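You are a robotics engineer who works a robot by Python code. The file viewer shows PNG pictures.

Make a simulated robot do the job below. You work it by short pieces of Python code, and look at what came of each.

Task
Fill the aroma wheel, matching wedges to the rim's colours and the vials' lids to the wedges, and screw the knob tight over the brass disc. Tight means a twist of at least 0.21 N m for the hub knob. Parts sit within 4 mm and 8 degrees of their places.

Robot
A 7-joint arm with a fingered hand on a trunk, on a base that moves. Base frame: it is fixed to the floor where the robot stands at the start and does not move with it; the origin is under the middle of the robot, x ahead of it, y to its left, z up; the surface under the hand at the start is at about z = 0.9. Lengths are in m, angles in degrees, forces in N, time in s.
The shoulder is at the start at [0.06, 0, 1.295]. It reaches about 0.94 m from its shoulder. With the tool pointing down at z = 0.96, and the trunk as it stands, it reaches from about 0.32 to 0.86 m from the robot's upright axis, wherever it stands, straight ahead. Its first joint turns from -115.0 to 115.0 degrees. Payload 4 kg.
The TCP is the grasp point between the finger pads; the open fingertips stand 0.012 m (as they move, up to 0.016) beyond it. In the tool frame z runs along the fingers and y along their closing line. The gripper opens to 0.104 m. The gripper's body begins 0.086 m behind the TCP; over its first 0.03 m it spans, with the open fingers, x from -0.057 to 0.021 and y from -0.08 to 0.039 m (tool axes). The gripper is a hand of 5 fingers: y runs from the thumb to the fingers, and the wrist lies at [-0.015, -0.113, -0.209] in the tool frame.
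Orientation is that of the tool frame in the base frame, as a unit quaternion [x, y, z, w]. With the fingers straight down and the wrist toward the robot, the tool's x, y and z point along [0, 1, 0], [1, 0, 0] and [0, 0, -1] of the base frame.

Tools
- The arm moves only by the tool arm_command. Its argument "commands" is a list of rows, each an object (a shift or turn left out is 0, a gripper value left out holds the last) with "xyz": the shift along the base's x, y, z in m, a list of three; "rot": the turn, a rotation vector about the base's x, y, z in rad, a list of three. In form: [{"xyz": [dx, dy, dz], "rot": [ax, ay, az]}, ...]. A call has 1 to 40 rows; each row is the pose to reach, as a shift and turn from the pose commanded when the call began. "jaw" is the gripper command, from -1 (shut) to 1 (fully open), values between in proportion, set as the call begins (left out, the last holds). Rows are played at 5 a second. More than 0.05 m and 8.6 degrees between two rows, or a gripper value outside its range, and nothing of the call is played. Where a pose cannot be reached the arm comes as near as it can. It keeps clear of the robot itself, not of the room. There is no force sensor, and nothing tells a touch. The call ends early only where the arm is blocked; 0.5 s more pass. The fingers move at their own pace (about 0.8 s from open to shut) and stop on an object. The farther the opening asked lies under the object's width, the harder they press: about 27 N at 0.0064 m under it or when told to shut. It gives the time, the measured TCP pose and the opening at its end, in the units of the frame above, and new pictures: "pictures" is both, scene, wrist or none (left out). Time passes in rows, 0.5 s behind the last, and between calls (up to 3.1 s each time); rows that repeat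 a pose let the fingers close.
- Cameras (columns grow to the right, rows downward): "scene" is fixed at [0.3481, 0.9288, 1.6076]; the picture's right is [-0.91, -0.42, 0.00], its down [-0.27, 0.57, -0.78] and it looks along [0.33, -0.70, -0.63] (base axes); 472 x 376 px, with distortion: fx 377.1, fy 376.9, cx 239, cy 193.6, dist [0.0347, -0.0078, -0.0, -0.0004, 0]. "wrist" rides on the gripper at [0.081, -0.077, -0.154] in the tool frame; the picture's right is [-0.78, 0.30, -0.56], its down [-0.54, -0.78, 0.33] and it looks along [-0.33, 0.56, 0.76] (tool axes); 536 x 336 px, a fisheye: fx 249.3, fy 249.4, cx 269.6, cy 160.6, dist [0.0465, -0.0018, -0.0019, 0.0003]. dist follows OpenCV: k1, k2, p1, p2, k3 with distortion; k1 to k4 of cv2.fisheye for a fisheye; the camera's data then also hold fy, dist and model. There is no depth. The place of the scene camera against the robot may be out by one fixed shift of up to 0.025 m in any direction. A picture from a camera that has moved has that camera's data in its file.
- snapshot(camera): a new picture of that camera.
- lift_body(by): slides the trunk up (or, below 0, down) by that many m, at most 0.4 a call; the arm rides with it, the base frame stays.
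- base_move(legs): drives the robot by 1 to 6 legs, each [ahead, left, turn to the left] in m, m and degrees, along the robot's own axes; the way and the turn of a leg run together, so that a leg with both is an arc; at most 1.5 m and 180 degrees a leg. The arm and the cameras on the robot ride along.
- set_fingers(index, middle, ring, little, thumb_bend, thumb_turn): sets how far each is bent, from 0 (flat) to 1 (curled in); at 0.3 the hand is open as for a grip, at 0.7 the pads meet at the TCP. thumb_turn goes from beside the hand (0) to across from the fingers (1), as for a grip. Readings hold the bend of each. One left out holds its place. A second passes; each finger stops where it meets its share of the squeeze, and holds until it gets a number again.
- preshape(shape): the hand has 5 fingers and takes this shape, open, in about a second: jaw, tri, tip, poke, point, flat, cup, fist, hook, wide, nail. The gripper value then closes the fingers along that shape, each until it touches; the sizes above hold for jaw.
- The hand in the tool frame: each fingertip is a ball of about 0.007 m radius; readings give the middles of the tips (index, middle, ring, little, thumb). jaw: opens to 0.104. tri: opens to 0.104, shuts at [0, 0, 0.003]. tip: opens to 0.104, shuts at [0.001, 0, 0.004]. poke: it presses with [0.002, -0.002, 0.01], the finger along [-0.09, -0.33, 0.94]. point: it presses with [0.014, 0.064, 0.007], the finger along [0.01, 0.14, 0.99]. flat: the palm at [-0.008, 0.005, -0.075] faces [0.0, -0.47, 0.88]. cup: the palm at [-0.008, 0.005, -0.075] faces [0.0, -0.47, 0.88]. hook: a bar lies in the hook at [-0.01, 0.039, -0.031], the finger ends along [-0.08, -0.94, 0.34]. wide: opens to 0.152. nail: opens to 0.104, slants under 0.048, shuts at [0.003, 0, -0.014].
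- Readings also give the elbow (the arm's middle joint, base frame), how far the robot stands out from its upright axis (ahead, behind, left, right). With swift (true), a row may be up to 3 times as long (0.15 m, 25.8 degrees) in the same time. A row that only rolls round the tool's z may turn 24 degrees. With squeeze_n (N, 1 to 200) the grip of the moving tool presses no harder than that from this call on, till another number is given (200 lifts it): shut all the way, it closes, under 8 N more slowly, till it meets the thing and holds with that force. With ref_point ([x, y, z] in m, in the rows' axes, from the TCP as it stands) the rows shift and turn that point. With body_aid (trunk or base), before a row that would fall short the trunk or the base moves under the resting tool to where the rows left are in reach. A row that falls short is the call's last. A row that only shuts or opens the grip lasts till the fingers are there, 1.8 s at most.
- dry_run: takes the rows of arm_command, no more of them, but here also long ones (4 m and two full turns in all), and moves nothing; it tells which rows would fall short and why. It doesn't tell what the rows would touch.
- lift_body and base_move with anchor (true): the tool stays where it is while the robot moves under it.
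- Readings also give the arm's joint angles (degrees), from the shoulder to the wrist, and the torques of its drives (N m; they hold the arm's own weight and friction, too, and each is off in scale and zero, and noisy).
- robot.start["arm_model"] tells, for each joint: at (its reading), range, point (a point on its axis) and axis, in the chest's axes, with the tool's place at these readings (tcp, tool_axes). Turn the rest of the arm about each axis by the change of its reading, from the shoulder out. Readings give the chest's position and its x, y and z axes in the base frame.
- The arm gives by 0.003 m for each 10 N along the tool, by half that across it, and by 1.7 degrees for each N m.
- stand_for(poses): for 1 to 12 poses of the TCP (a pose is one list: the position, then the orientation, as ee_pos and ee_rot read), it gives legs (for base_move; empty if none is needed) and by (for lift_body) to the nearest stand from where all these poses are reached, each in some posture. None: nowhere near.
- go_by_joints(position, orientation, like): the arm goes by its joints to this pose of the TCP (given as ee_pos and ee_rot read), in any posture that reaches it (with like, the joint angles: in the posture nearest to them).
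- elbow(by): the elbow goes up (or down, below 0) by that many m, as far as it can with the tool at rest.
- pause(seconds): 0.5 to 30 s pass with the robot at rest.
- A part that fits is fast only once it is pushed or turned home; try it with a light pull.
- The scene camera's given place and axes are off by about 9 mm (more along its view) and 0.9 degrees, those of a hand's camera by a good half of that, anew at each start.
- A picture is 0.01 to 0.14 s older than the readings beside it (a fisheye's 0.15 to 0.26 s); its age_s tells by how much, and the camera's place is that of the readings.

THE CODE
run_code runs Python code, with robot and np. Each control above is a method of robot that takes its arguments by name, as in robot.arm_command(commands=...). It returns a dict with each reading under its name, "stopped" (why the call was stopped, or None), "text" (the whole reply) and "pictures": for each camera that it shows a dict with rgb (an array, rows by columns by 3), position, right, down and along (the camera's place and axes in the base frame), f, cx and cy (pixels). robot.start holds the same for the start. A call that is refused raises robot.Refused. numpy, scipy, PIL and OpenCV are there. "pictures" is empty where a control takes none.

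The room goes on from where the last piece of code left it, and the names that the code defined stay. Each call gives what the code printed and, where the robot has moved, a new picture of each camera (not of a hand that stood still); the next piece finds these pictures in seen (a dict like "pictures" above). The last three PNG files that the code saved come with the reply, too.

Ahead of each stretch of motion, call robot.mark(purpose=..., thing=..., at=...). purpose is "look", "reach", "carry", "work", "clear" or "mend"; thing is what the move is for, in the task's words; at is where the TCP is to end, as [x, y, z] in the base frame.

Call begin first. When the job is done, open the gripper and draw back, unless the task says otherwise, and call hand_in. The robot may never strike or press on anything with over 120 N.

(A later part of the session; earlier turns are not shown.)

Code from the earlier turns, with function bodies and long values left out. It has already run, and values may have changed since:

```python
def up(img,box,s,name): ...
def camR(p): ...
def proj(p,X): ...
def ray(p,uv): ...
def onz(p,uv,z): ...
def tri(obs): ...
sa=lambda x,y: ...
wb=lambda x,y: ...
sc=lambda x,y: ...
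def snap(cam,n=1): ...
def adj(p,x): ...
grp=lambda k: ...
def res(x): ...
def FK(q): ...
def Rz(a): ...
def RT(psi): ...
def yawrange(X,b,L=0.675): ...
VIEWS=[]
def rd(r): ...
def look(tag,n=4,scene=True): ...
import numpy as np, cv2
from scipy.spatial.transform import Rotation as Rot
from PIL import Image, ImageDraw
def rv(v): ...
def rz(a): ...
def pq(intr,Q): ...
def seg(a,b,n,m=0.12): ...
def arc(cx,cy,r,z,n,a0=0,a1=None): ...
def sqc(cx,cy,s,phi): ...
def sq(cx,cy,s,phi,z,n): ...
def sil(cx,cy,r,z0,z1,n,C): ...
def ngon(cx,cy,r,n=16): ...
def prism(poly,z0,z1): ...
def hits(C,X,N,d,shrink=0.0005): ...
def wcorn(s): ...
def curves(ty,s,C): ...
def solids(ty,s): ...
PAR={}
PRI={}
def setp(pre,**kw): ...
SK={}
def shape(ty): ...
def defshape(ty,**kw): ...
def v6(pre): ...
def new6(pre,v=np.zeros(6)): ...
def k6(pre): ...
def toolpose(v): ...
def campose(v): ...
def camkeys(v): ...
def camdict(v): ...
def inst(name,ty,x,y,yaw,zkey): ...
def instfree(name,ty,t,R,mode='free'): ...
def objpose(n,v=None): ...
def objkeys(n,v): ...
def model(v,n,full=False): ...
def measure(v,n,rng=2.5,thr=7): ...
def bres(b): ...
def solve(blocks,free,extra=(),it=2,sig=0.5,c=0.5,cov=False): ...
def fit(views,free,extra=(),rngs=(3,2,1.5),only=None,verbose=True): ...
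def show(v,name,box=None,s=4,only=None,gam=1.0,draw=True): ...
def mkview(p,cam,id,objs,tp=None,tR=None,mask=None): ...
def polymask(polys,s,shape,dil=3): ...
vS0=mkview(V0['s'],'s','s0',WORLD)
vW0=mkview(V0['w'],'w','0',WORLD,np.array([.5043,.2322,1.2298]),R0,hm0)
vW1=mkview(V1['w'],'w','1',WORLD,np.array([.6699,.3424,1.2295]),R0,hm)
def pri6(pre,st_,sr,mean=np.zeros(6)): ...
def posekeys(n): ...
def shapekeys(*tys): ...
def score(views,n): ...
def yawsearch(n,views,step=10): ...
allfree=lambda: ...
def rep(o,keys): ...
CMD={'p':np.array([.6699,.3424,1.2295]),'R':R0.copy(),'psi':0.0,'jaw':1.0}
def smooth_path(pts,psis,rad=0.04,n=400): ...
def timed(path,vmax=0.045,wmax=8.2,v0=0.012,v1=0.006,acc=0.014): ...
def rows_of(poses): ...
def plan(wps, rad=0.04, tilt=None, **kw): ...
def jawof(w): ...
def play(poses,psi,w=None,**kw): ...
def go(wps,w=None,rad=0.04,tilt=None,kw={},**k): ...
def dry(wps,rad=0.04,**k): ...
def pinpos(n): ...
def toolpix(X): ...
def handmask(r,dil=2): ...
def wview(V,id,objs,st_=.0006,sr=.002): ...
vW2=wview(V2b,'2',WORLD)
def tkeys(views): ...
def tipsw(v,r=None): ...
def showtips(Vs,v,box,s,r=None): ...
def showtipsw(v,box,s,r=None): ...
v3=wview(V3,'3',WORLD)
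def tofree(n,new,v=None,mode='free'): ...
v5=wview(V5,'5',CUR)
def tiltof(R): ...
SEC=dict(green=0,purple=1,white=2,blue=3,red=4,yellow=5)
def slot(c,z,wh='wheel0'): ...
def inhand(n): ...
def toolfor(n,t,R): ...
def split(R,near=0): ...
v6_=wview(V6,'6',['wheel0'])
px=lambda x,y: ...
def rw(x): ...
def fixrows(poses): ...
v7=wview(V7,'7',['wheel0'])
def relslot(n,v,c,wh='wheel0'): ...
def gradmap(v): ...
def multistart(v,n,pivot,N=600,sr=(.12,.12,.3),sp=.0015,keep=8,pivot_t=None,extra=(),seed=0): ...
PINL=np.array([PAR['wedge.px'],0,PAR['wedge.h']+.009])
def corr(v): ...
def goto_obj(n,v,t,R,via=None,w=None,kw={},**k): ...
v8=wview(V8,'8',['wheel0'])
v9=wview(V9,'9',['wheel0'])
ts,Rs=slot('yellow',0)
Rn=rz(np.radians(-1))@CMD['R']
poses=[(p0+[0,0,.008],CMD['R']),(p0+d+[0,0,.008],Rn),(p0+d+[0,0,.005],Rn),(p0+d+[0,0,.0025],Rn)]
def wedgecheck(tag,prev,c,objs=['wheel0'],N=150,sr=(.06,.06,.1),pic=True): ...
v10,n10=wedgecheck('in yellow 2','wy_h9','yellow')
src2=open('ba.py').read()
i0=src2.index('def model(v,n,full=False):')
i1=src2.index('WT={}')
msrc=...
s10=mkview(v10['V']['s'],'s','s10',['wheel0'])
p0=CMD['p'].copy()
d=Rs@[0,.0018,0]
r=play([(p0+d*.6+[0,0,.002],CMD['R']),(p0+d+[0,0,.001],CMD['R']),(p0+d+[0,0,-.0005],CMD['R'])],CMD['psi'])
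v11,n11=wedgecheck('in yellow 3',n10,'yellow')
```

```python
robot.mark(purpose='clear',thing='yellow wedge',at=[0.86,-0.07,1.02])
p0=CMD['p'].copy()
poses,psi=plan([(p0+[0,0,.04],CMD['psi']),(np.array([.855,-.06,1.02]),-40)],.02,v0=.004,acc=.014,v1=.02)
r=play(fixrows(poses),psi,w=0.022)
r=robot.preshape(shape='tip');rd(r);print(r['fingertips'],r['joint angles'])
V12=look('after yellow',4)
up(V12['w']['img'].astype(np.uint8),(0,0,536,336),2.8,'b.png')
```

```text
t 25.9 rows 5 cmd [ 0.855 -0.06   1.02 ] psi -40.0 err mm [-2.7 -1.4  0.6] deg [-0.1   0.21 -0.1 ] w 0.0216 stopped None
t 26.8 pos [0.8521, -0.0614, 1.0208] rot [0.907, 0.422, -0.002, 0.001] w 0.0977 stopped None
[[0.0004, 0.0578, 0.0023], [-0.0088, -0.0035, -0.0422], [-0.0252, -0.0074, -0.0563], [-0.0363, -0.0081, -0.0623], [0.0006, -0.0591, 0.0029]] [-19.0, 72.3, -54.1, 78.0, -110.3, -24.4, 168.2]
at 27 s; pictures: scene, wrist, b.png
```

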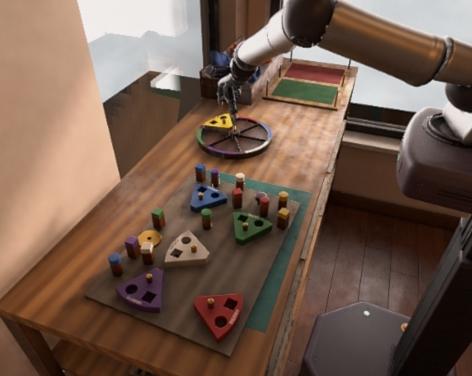

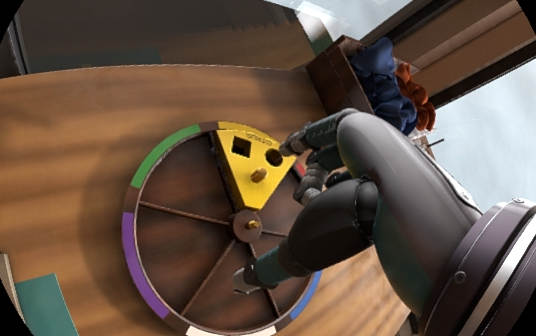

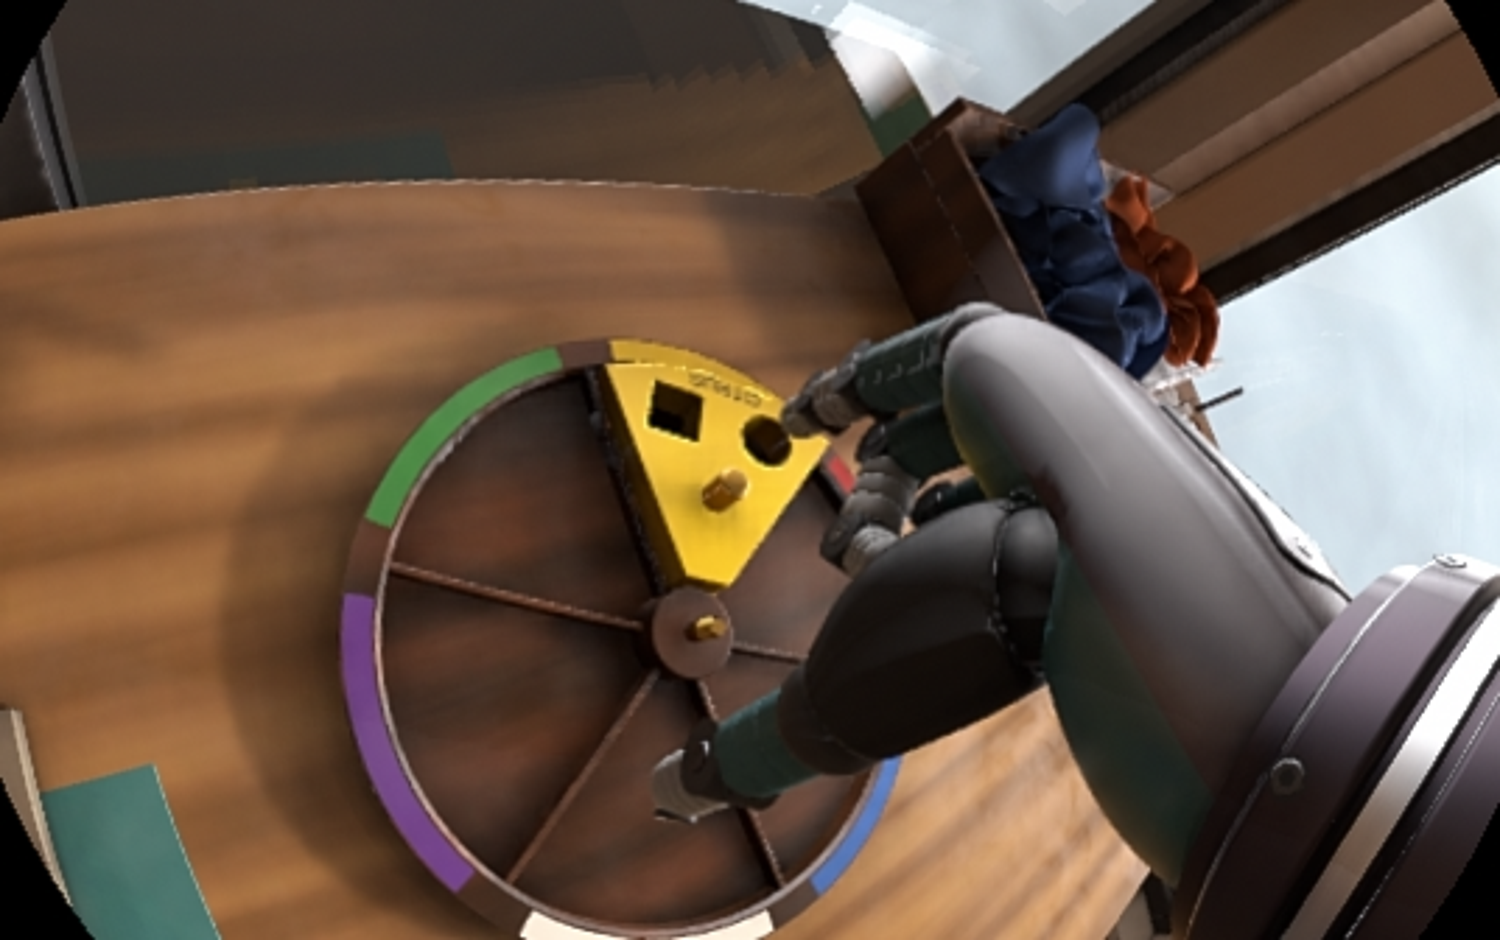

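```python
def handmask(r,dil=2):
    tips=np.array(r['fingertips']); px=toolpix(tips)
    m=polymask([[(825,385),(850,335),(985,295),(1170,395),(1350,585),(1500,540),(1500,940),(1170,940),(1075,765),(1040,690),(885,775),(830,775),(785,730),(795,670),(845,575),(815,545),(850,470),(860,425)]],2.8,(336,536),0).astype(np.uint8)
    def ln(a,b,w): cv2.line(m,tuple(np.round(np.array(a)*16).astype(int)),tuple(np.round(np.array(b)*16).astype(int)),1,w,shift=4)
    f=np.clip((.058-tips[0,1])/.048,0,1.1); k1=px[0]+np.array([8,-7])*(1-f)+np.array([8,-18])*f; k2=np.array([307,131])*(1-f)+np.array([297,151])*f
    ln(px[0],k1,19);ln(k1,k2,22);ln(k2,(345,122),27)
    if tips[1,2]>-.02: ln(px[1],(318,155),21)
    else: ln(px[1]+[-8,-4],(312,160),22)
    ln(px[4],px[4]+[4,7],22);ln(px[4]+[7,5],(300,255),29)
    return cv2.dilate(m,np.ones((2*dil+1,2*dil+1),np.uint8))>0
PAR['wheel_fl']=.009;PRI['wheel_fl']=(.009,.003)
def seat(c):
    t,R=slot(c,0); inst('in_'+c,'wedge',t[0],t[1],PAR['wheel0.c']+SEC[c]*np.pi/3,['ztab','wheel_fl'])
seat('yellow')
v12=wview(V12,'12',['wheel0','in_yellow','mat0']);fit([v12],k6('T12'),only=['wheel0'],rngs=(4,2,1.2));print(v6('T12'))
fit([v12],posekeys('in_yellow')+['wheel_fl'],only=['in_yellow'],rngs=(3,2,1.2))
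for v in(v7,v8,v9,v10,v11): v['skip']=v['objs'][1:]
GV=[vS0,vW0,vW1,vW2,v3,v5,v6_,v7,v8,v11,v12]
def gba(views,rngs=(1.2,1.2),shapes=None):
    objs=list(dict.fromkeys(n for v in views for n in v['objs'] if n not in v.get('skip',())))
    fr=k6('he')+tkeys(views)+k6('sc')+['zmat','ztab','wheel_fl']+sum([posekeys(n) for n in objs],[])+shapekeys(*(shapes or SK))
    o=fit(views,fr,rngs=rngs); rep(o,k6('he'));rep(o,['zmat','ztab','wheel_fl']+posekeys('wheel0')); return o
o=gba(GV);rep(o,shapekeys('wheel'));relslot('in_yellow',None,'yellow');rep(o,tkeys(GV[6:]))
def outline(im,v,box,s):
    d=ImageDraw.Draw(im);cs,_=cv2.findContours(v['mask'].astype(np.uint8),cv2.RETR_EXTERNAL,cv2.CHAIN_APPROX_NONE)
    for c in cs: d.line([tuple((p[0]-box[:2]+.5)*s) for p in c],fill=(0,255,0))
    return im
box=(110,100,350,336);outline(show(v12,None,box,5.5,gam=.7),v12,box,5.5).save('a.png')
pg=pinpos('w_green');thg=np.degrees(PAR['w_green.c']);print(pg,thg)
dry([([pg[0]+.01,pg[1]-.02,1.04],thg),([pg[0],pg[1],0.975],thg)],rad=.05)
```

```text
fit n 280 med px 0.268
[-0.0002  0.0007 -0.0004  0.0001 -0.0007  0.0004]
fit n 96 med px 0.400
fit n 10435 med px 0.181
he.x -0.0014(1.0)  he.y 0.0010(0.9)  he.z 0.0026(0.5)  he.a -0.0022(0.9)  he.b 0.0018(0.8)  he.c 0.0046(1.5)
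zmat 0.9117(0.6)  ztab 0.9051(1.0)  wheel_fl 0.0096(1.2)  wheel0.x 0.8407(0.8)  wheel0.y -0.0894(1.0)  wheel0.c 0.6250(1.7)
wheel.Ro 0.1291(0.3)  wheel.Ri 0.1190(0.2)  wheel.h 0.0212(0.8)  wheel.ca 0.4191(0.4)  wheel.Rb 0.1299(0.8)  wheel.hr 0.0173(0.1)  wheel.hh 0.0278(0.8)  wheel.tr 0.0039(0.1)  wheel.th 0.0460(0.8)  wheel.sh 0.0173(0.9)  wheel.sw 0.0009(0.1)
pin-base offset mm (radial,tang) [ 2.  -2.3] z 0.9146 tilt,yaw (array([-0.,  0.]), np.float64(1.6379867898181624)) corner z [0.9146 0.9146 0.9146 0.9146]
T6.x -0.0001(0.4)  T6.y -0.0003(0.3)  T6.z -0.0006(0.3)  T6.a -0.0009(1.7)  T6.b -0.0001(1.7)  T6.c 0.0002(1.3)  T7.x 0.0004(0.4)  T7.y 0.0001(0.4)  T7.z 0.0005(0.3)  T7.a 0.0001(1.7)  T7.b 0.0006(1.5)  T7.c -0.0004(1.3)  T8.x -0.0004(0.3)  T8.y -0.0005(0.3)  T8.z 0.0004(0.3)  T8.a -0.0004(1.7)  T8.b -0.0007(1.7)  T8.c 0.0001(1.3)  T13.x 0.0006(0.3)  T13.y 0.0009(0.3)  T13.z 0.0003(0.3)  T13.a 0.0001(1.6)  T13.b 0.0006(1.5)  T13.c -0.0008(1.2)  T12.x -0.0004(0.3)  T12.y 0.0001(0.3)  T12.z -0.0005(0.3)  T12.a 0.0001(1.6)  T12.b -0.0007(1.5)  T12.c 0.0007(1.2)
[0.6112 0.3277 0.9316] -89.61555070815369
14 would fall short: row 3, 4, 5, 6, 7, 8, 9, 10, 11, 12, 13, 14 (row 3: joint 7 at its end (1 is at the shoulder); short by 0.03 m and 4.0 degrees; another posture of the arm reaches the last pose; with body_aid the robot looks for a place from which the rows are in reach)
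fingertips at the last pose, as now bent (base frame): [[0.61, 0.267, 0.974], [0.601, 0.33, 1.02], [0.585, 0.333, 1.032], [0.574, 0.334, 1.038], [0.609, 0.385, 0.974]]
at 27 s; pictures: scene, wrist, a.png
```

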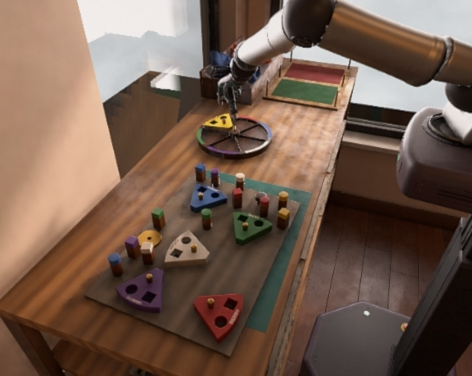

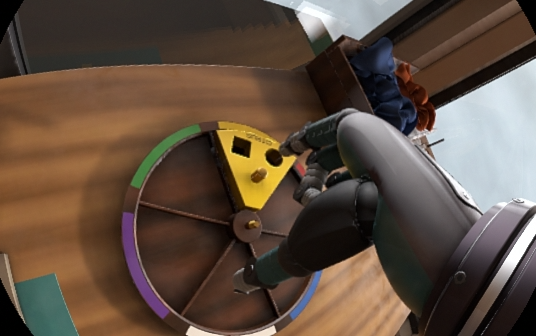

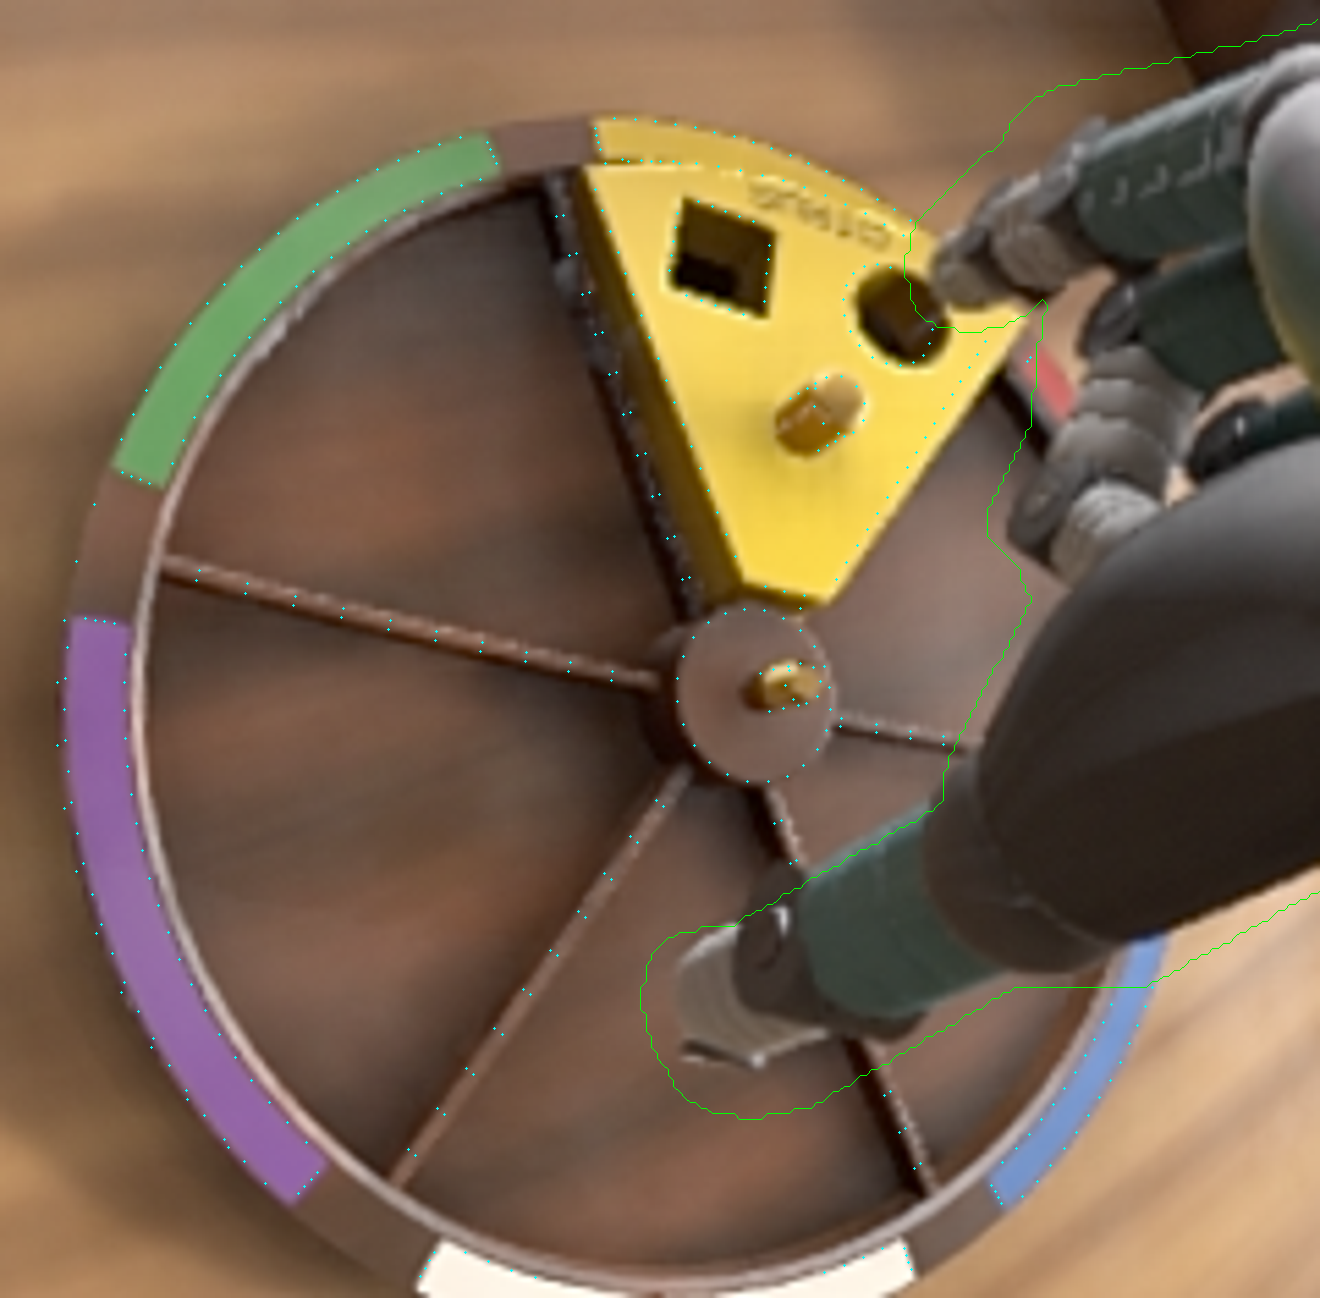

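```python
tofree('in_yellow','fy');v12['objs']=['wheel0','fy','mat0']
s12=mkview(V12['s'],'s','s12',['wheel0','fy']);s12['mask']=polymask([[(226,70),(244,70),(244,130),(232,130),(228,108)]],1,(376,472),1)
o=fit([v12],k6('fy'),only=['fy'],rngs=(3,2,1.5,1.2));rep(o,k6('fy'));relslot('fy',None,'yellow')
o=fit([v12,s12],k6('fy'),only=['fy'],rngs=(2,1.5,1.2));rep(o,k6('fy'));relslot('fy',None,'yellow')
show(v12,'a.png',(200,110,310,240),10,gam=.7);show(s12,'b.png',(190,100,260,150),18,gam=.8)
```

```text
fit n 106 med px 0.143
fy.x 0.8391(0.3)  fy.y -0.0894(0.9)  fy.z 0.9242(1.3)  fy.a -0.0720(9.3)  fy.b 0.0798(8.6)  fy.c -0.0463(5.1)
pin-base offset mm (radial,tang) [-1.5 -1.8] z 0.9218 tilt,yaw (array([-5.5692,  2.6047]), np.float64(-1.1432646639424333)) corner z [0.9224 0.9242 0.9144 0.9253]
fit n 198 med px 0.152
fy.x 0.8393(0.2)  fy.y -0.0900(0.6)  fy.z 0.9232(0.8)  fy.a -0.0748(6.6)  fy.b 0.0756(7.0)  fy.c -0.0458(4.8)
pin-base offset mm (radial,tang) [-1.1 -2.2] z 0.921 tilt,yaw (array([-5.6189,  2.3179]), np.float64(-1.0963355151718066)) corner z [0.9215 0.9233 0.9138 0.9248]
at 27 s; pictures: a.png, b.png
```

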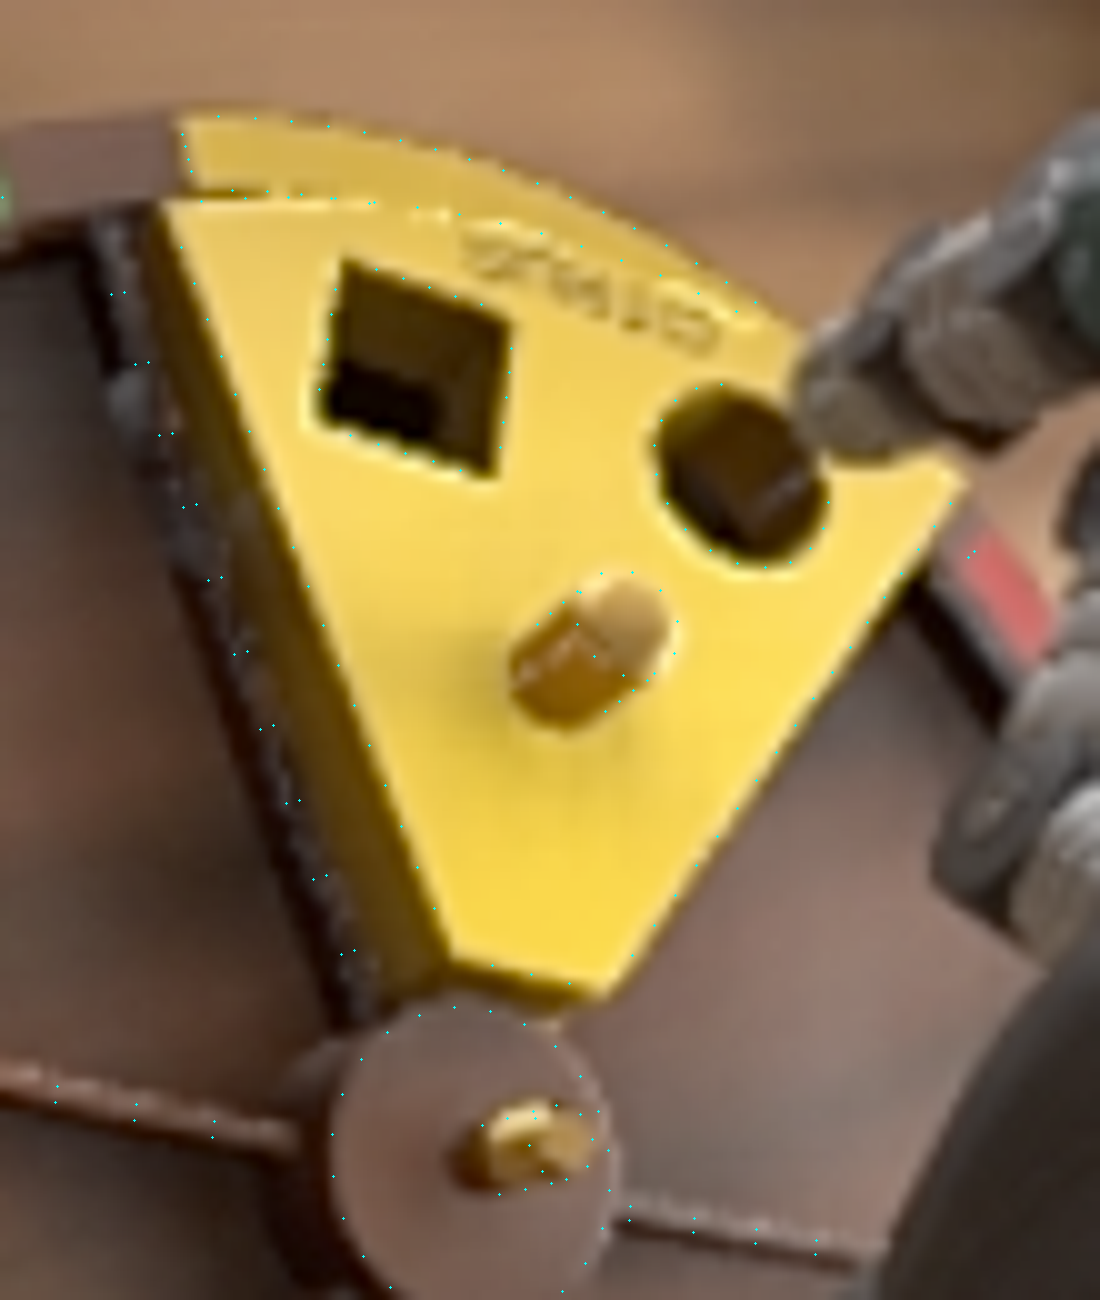

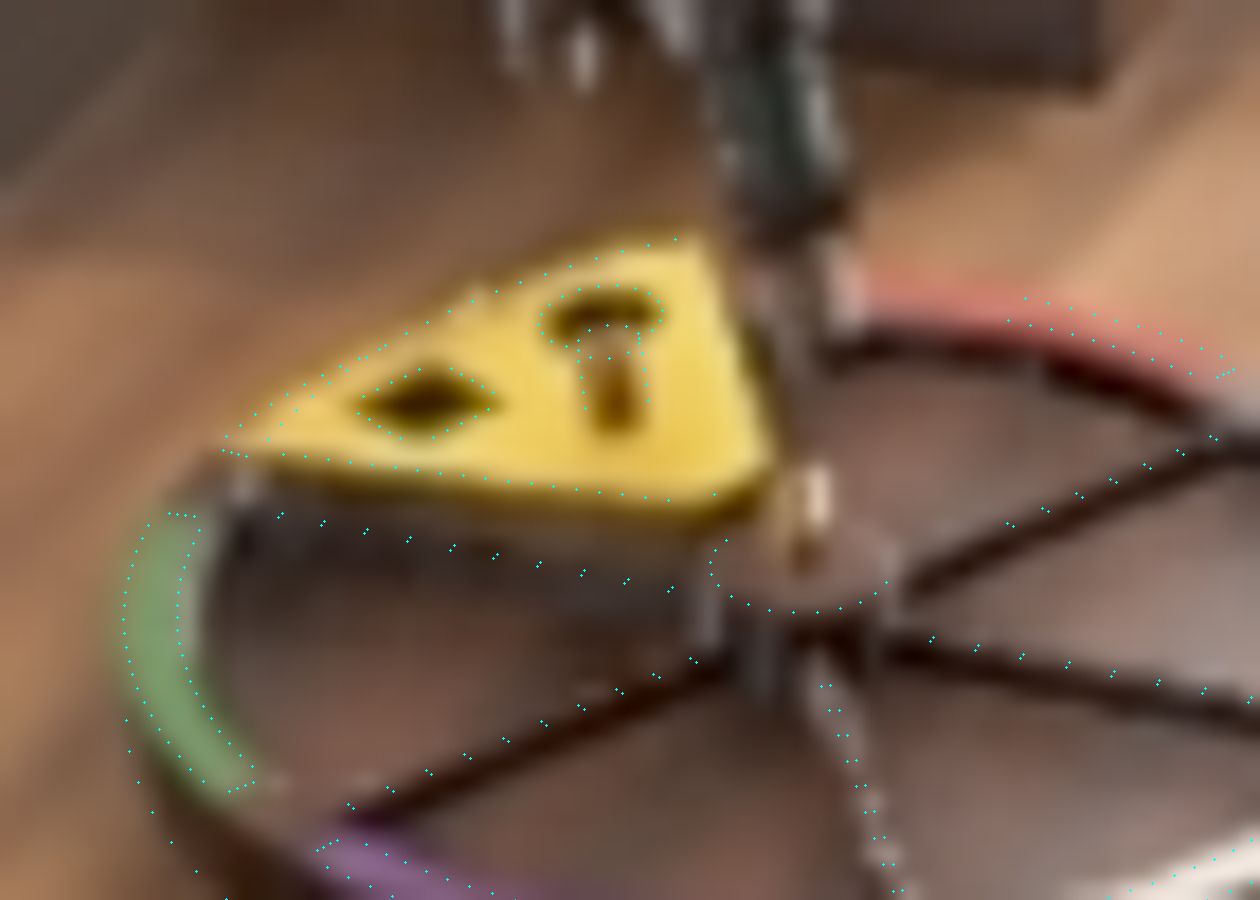

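```python
def pinmid(n,v=None,z=.009):
    t,R=objpose(n,v); return t+R@[PAR['wedge.px'],0,PAR['wedge.h']+z]
OFF=np.array([-.0012,-.0010,.0008])
pm=pinmid('fy');print(pm)
robot.mark(purpose='mend',thing='yellow wedge',at=(pm+[0,0,.004]).tolist())
r=go([(pm+[0,0,.05]-OFF,-25),(pm+[0,0,.025]-OFF,-25)],w=.03,rad=.02);print(r['fingertips'],r['joint angles'])
V=look('pre fix yellow',3);v13=wview(V,'13b',['wheel0','fy']);o=fit([v13],k6('T13b'),rngs=(4,2,1.2))
t,R=toolpose(v13);print('off',t-CMD['p'],'pin in tool',R.T@(pm-t))
box=(170,110,330,290);outline(showtipsw(v13,box,7),v13,box,7).save('a.png')
```

```text
[ 0.8917 -0.1116  0.9497]
t 28.7 rows 6 cmd [ 0.8929 -0.1106  0.9739] psi -25.0 err mm [-3.1 -1.5  0.1] deg [-0.12  0.19 -0.16] w 0.0308 stopped None
[[-0.0001, 0.0223, 0.0041], [-0.0088, -0.0034, -0.0474], [-0.0252, -0.0074, -0.0563], [-0.0363, -0.0081, -0.0623], [-0.0001, -0.0231, 0.0024]] [-1.4, 76.0, -39.9, 63.6, -103.5, -22.6, 140.1]
fit n 317 med px 0.178
off [-0.0029 -0.0012 -0.0001] pin in tool [0.001  0.0015 0.0241]
at 29 s; pictures: scene, wrist, a.png
```

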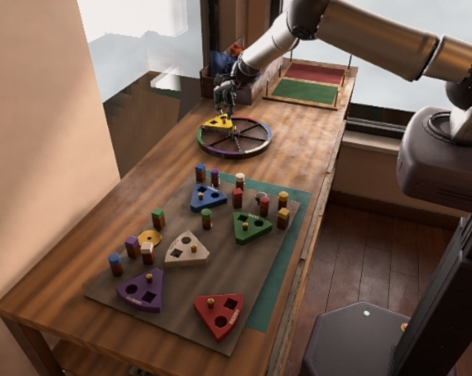

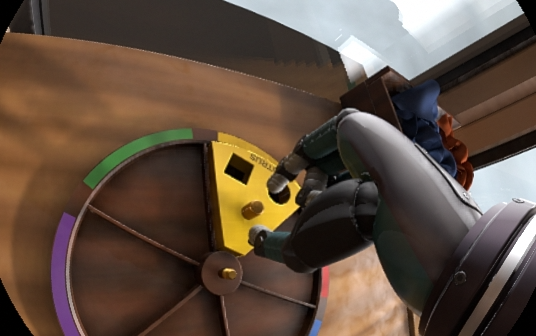

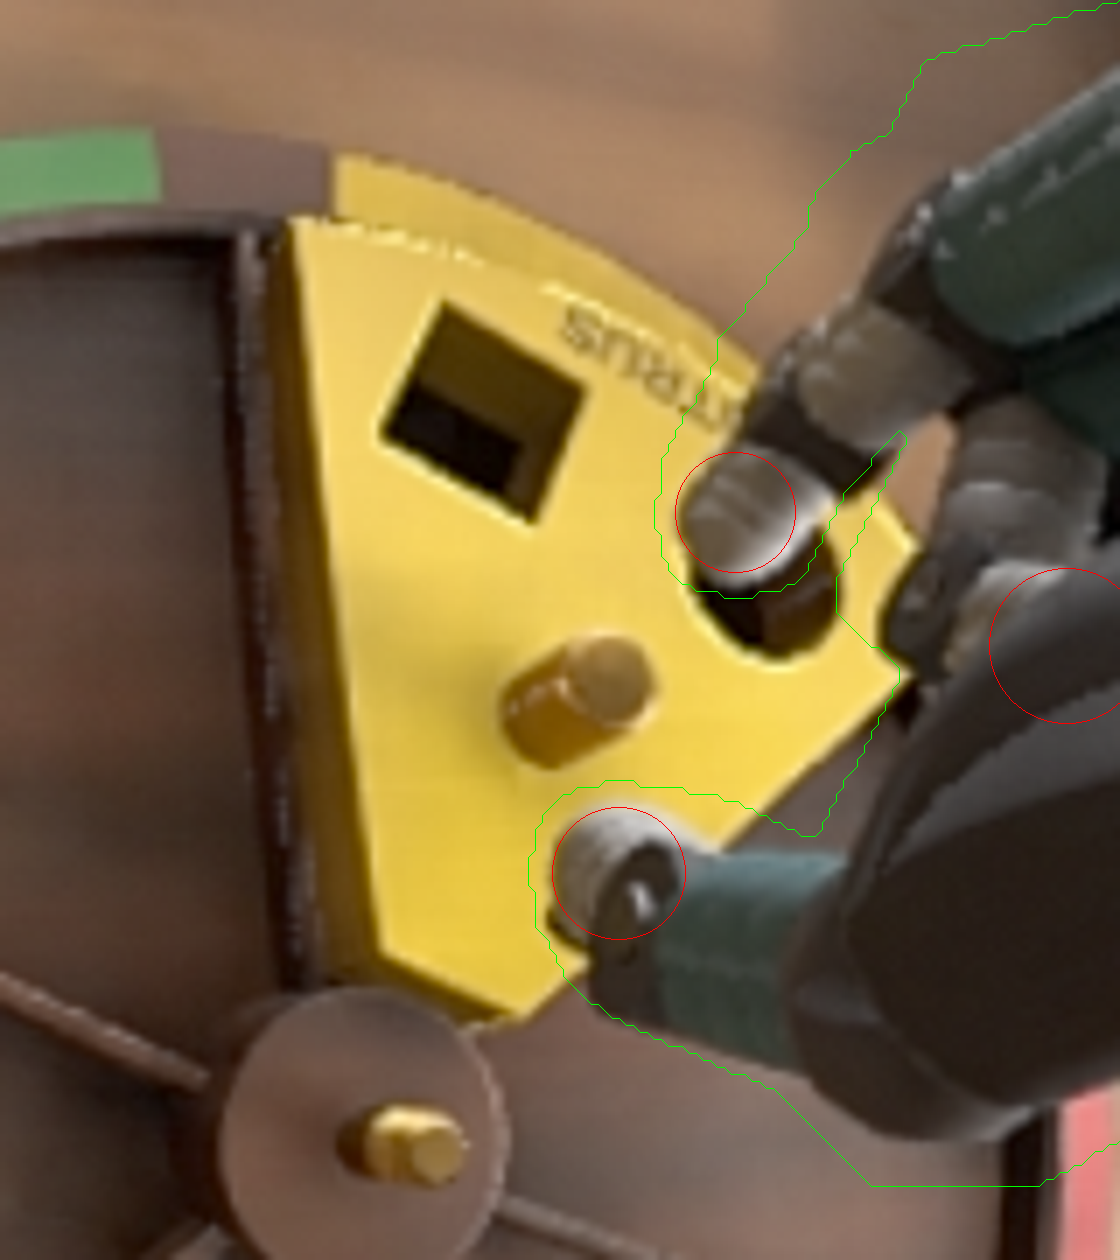

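```python
def goto_tool(v,tp,via=None,w=None,kw={},**k):
    off,dR=corr(v); psi,tl=split(CMD['R'],CMD['psi'])
    wps=[(tp-off+np.array(d),psi) for d in (via or [])]+[(tp-off,psi)]
    poses,_=plan(wps,.004,tl,**k); return play(fixrows(poses),psi,w,**kw)
def close(sq): 
    r=play([(CMD['p'],CMD['R'])],CMD['psi'],w=0,squeeze_n=sq); print(r['fingertips'][0],r['fingertips'][4]); return r
t,R=toolpose(v13)
r=goto_tool(v13,pm-R@[0,-.0003,.0045],v0=.01,v1=.004,acc=.005)
V=look('at fix yellow',3);v14=wview(V,'14b',['wheel0','fy']);o=fit([v14],k6('T14b'),rngs=(4,2,1.2))
t,R=toolpose(v14);e=R.T@(pm-t);print('off',t-CMD['p'],'pin in tool',e)
showtipsw(v14,box,7).save('b.png')
if abs(e[0])<.001:
    close(9)
    tofree('fy','fyh',v14,'hand')
    v15,n15=wedgecheck('pinch yellow','fyh','yellow')
```

```text
t 29.6 rows 3 cmd [ 0.8948 -0.1105  0.9543] psi -25.0 err mm [-2.5 -1.6  1.7] deg [-0.12  0.19 -0.16] w 0.0314 stopped None
fit n 297 med px 0.187
off [-0.0033 -0.0011  0.0021] pin in tool [0.0001 0.0001 0.0067]
t 31.6 rows 1 cmd [ 0.8948 -0.1105  0.9543] psi -25.0 err mm [-2.1 -1.6  1.7] deg [-0.12  0.19 -0.16] w 0.0073 stopped None
[0.0013, 0.011, 0.0034] [0.0005, -0.0118, 0.0031]
scores [np.float64(49.1), np.float64(49.1), np.float64(49.1), np.float64(49.1)]
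fit n 285 med px 0.180
pin-base offset mm (radial,tang) [-1.4 -1.5] z 0.9215 tilt,yaw (array([-4.5763,  2.1728]), np.float64(-0.40102654881993416)) corner z [0.9221 0.9236 0.9154 0.9243]
tool-cmd [-0.003  -0.0012  0.0005] T [-0.0003  0.0004 -0.0005 -0.0005  0.0004  0.0004]
at 32 s; pictures: scene, wrist, b.png, a.png
```

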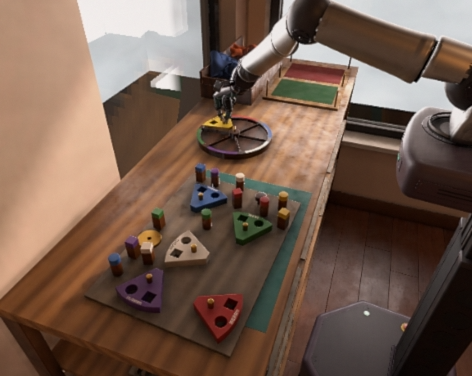

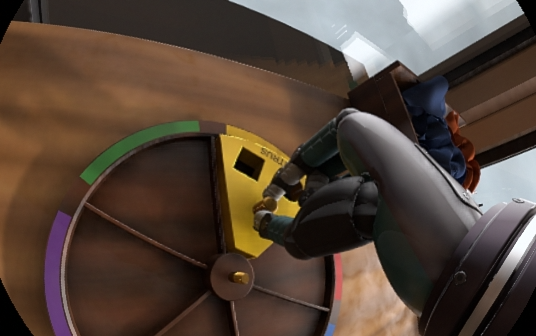

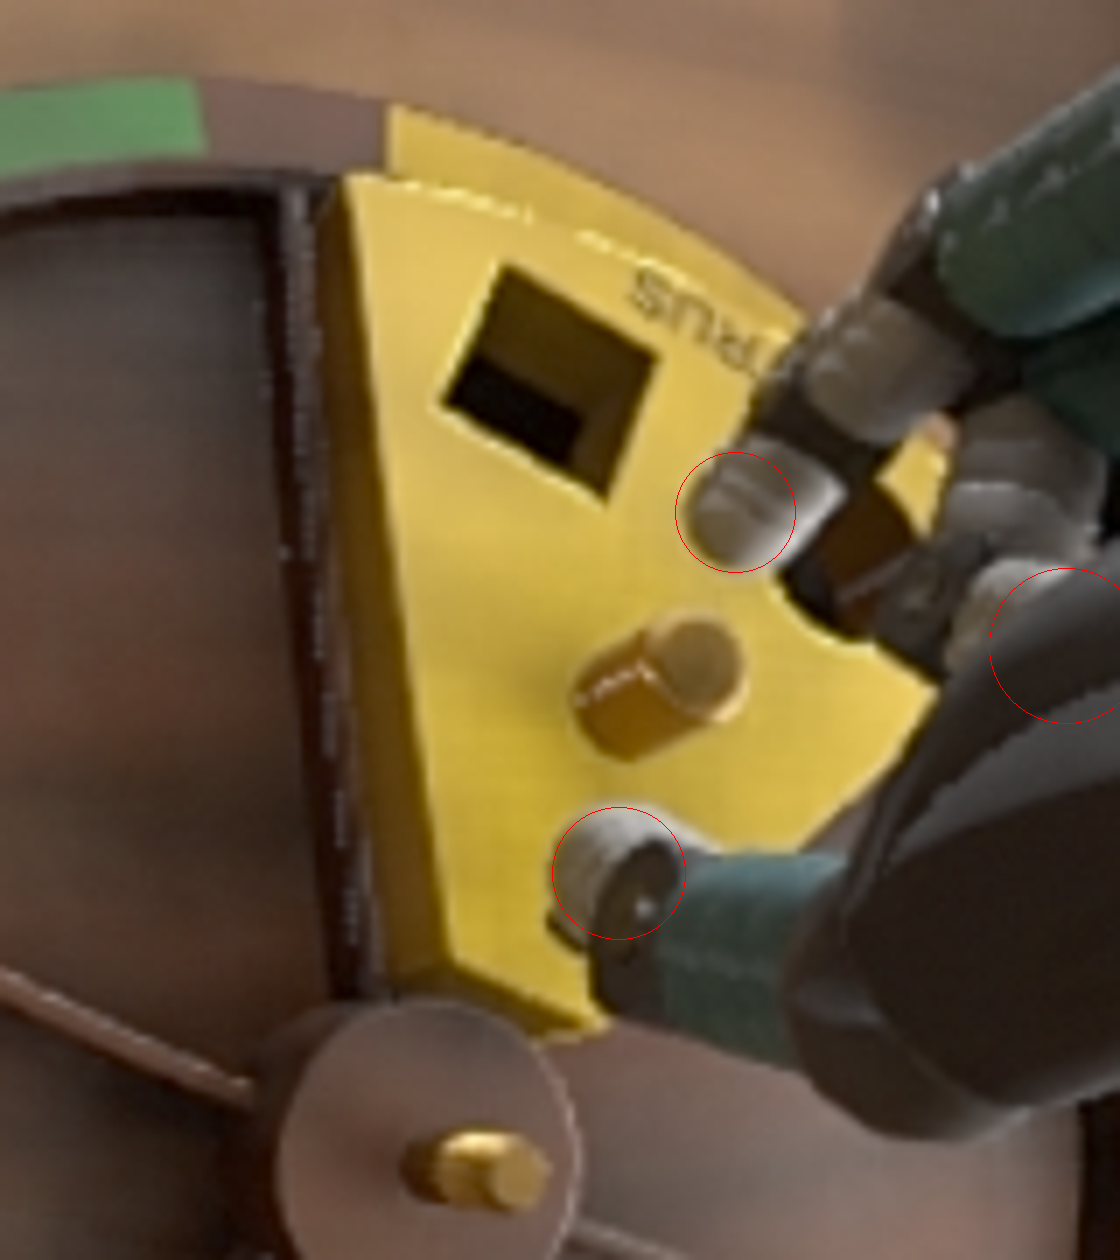

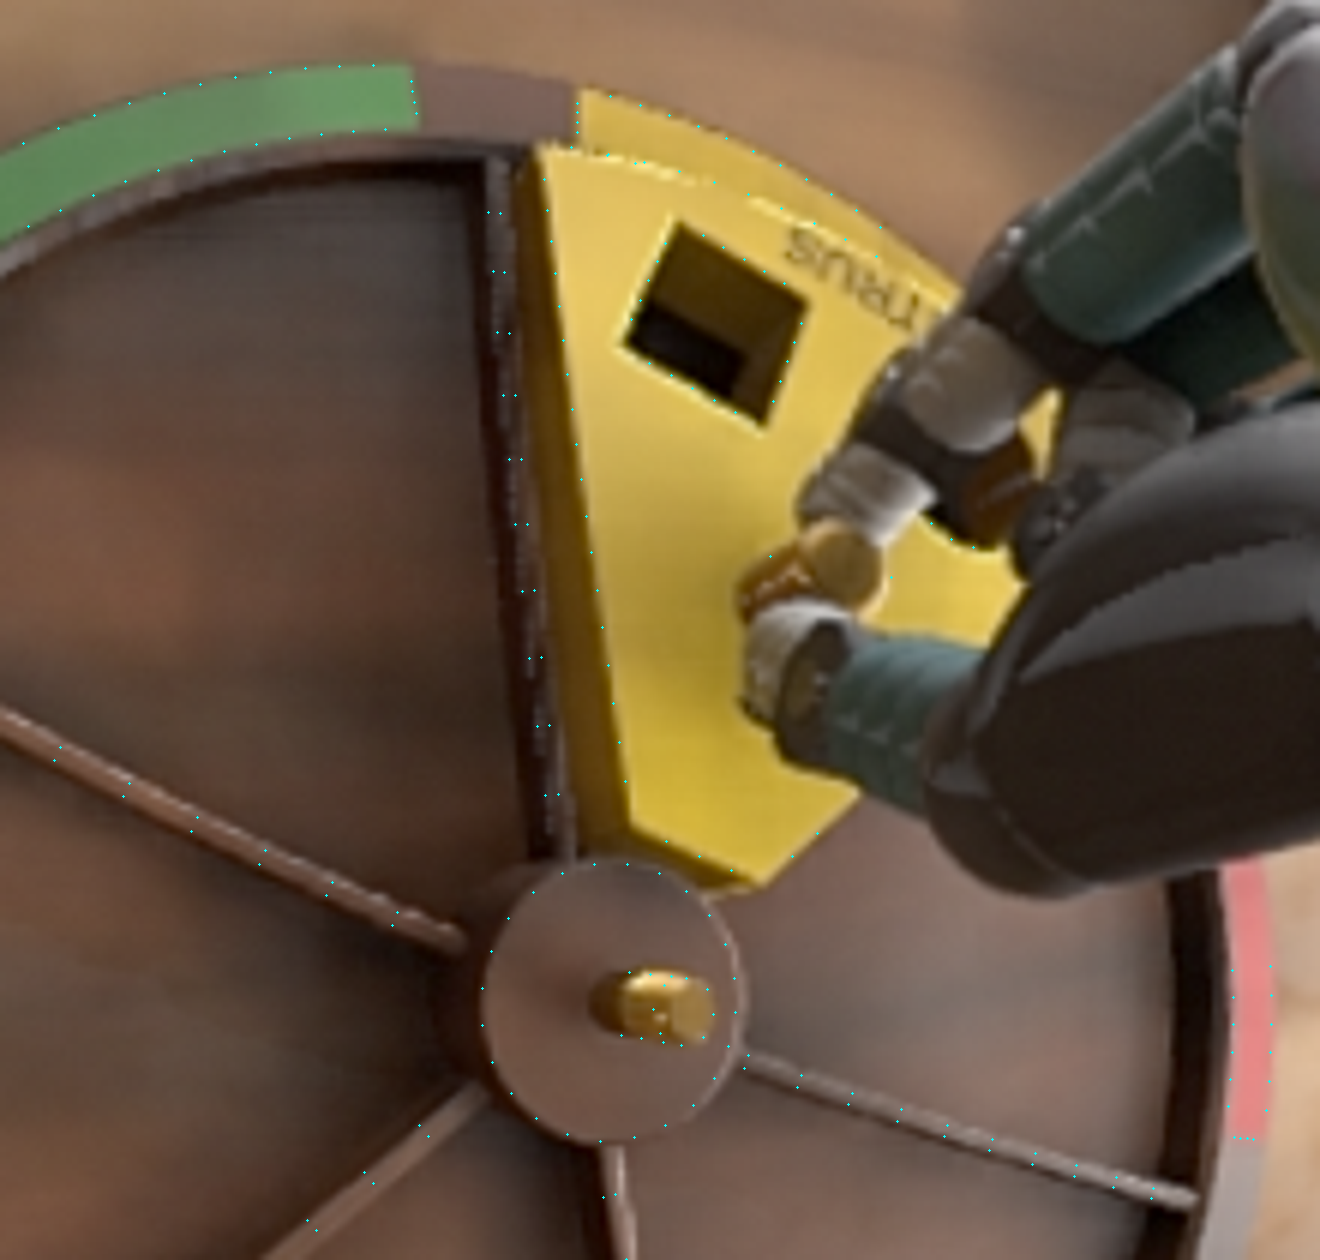

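```python
def slot2(c,z,dr=.0007,dt=0):
    t,R=slot(c,z); return t+R@[dr,dt,0],R
def objposes(n,v,seq):
    off,dR=corr(v); out=[]
    for t,R in seq:
        tt,Rt=toolfor(n,t,R); out.append((tt-off,dR.T@Rt))
    return out
def playobj(n,v,seq,**kw):
    P=fixrows(objposes(n,v,seq)); psi,_=split(P[-1][1],CMD['psi']); return play(P,psi,**kw)
def aboutpin(c,z,Rrel,dr,dt):
    ts,Rs=slot(c,z); R=Rs@Rrel; p=np.array([PAR['wedge.px'],0,0]); return ts+Rs@(p+[dr,dt,0])-R@p,R
t,R=objpose(n15,v15);ts,Rs=slot('yellow',0);w=Rot.from_matrix(Rs.T@R).as_rotvec();w[2]=0
seq=[aboutpin('yellow',.9222,rv(w),-.0003,-.0005),aboutpin('yellow',.9215,rv(w),.0007,.0004),aboutpin('yellow',.918,rv(w*.5),.0007,.0003),aboutpin('yellow',.9147,np.eye(3),.0007,0),aboutpin('yellow',.9137,np.eye(3),.0007,0)]
r=playobj(n15,v15,seq);print(r['fingertips'][0],r['fingertips'][4],r['joint torques'])
v16,n16=wedgecheck('seat yellow',n15,'yellow')
```

```text
t 33.0 rows 5 cmd [ 0.8951 -0.1119  0.9466] psi -24.7 err mm [-1.3 -1.8  0.6] deg [-0.01  0.37  0.  ] w 0.0072 stopped None
[0.0013, 0.011, 0.0034] [0.0005, -0.0118, 0.0031] [0.02, -25.17, -2.63, -5.52, 0.22, 0.25, 0.01]
scores [np.float64(52.6), np.float64(52.6), np.float64(52.6), np.float64(52.6)]
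fit n 285 med px 0.169
pin-base offset mm (radial,tang) [1.6 1.1] z 0.9141 tilt,yaw (array([ 1.1079, -0.5495]), np.float64(0.6809213346640669)) corner z [0.914  0.9136 0.9156 0.9135]
tool-cmd [-0.002  -0.001   0.0008] T [-0.0004  0.0007  0.0001 -0.0003  0.0004 -0.0006]
at 33 s; pictures: scene, wrist, a.png
```

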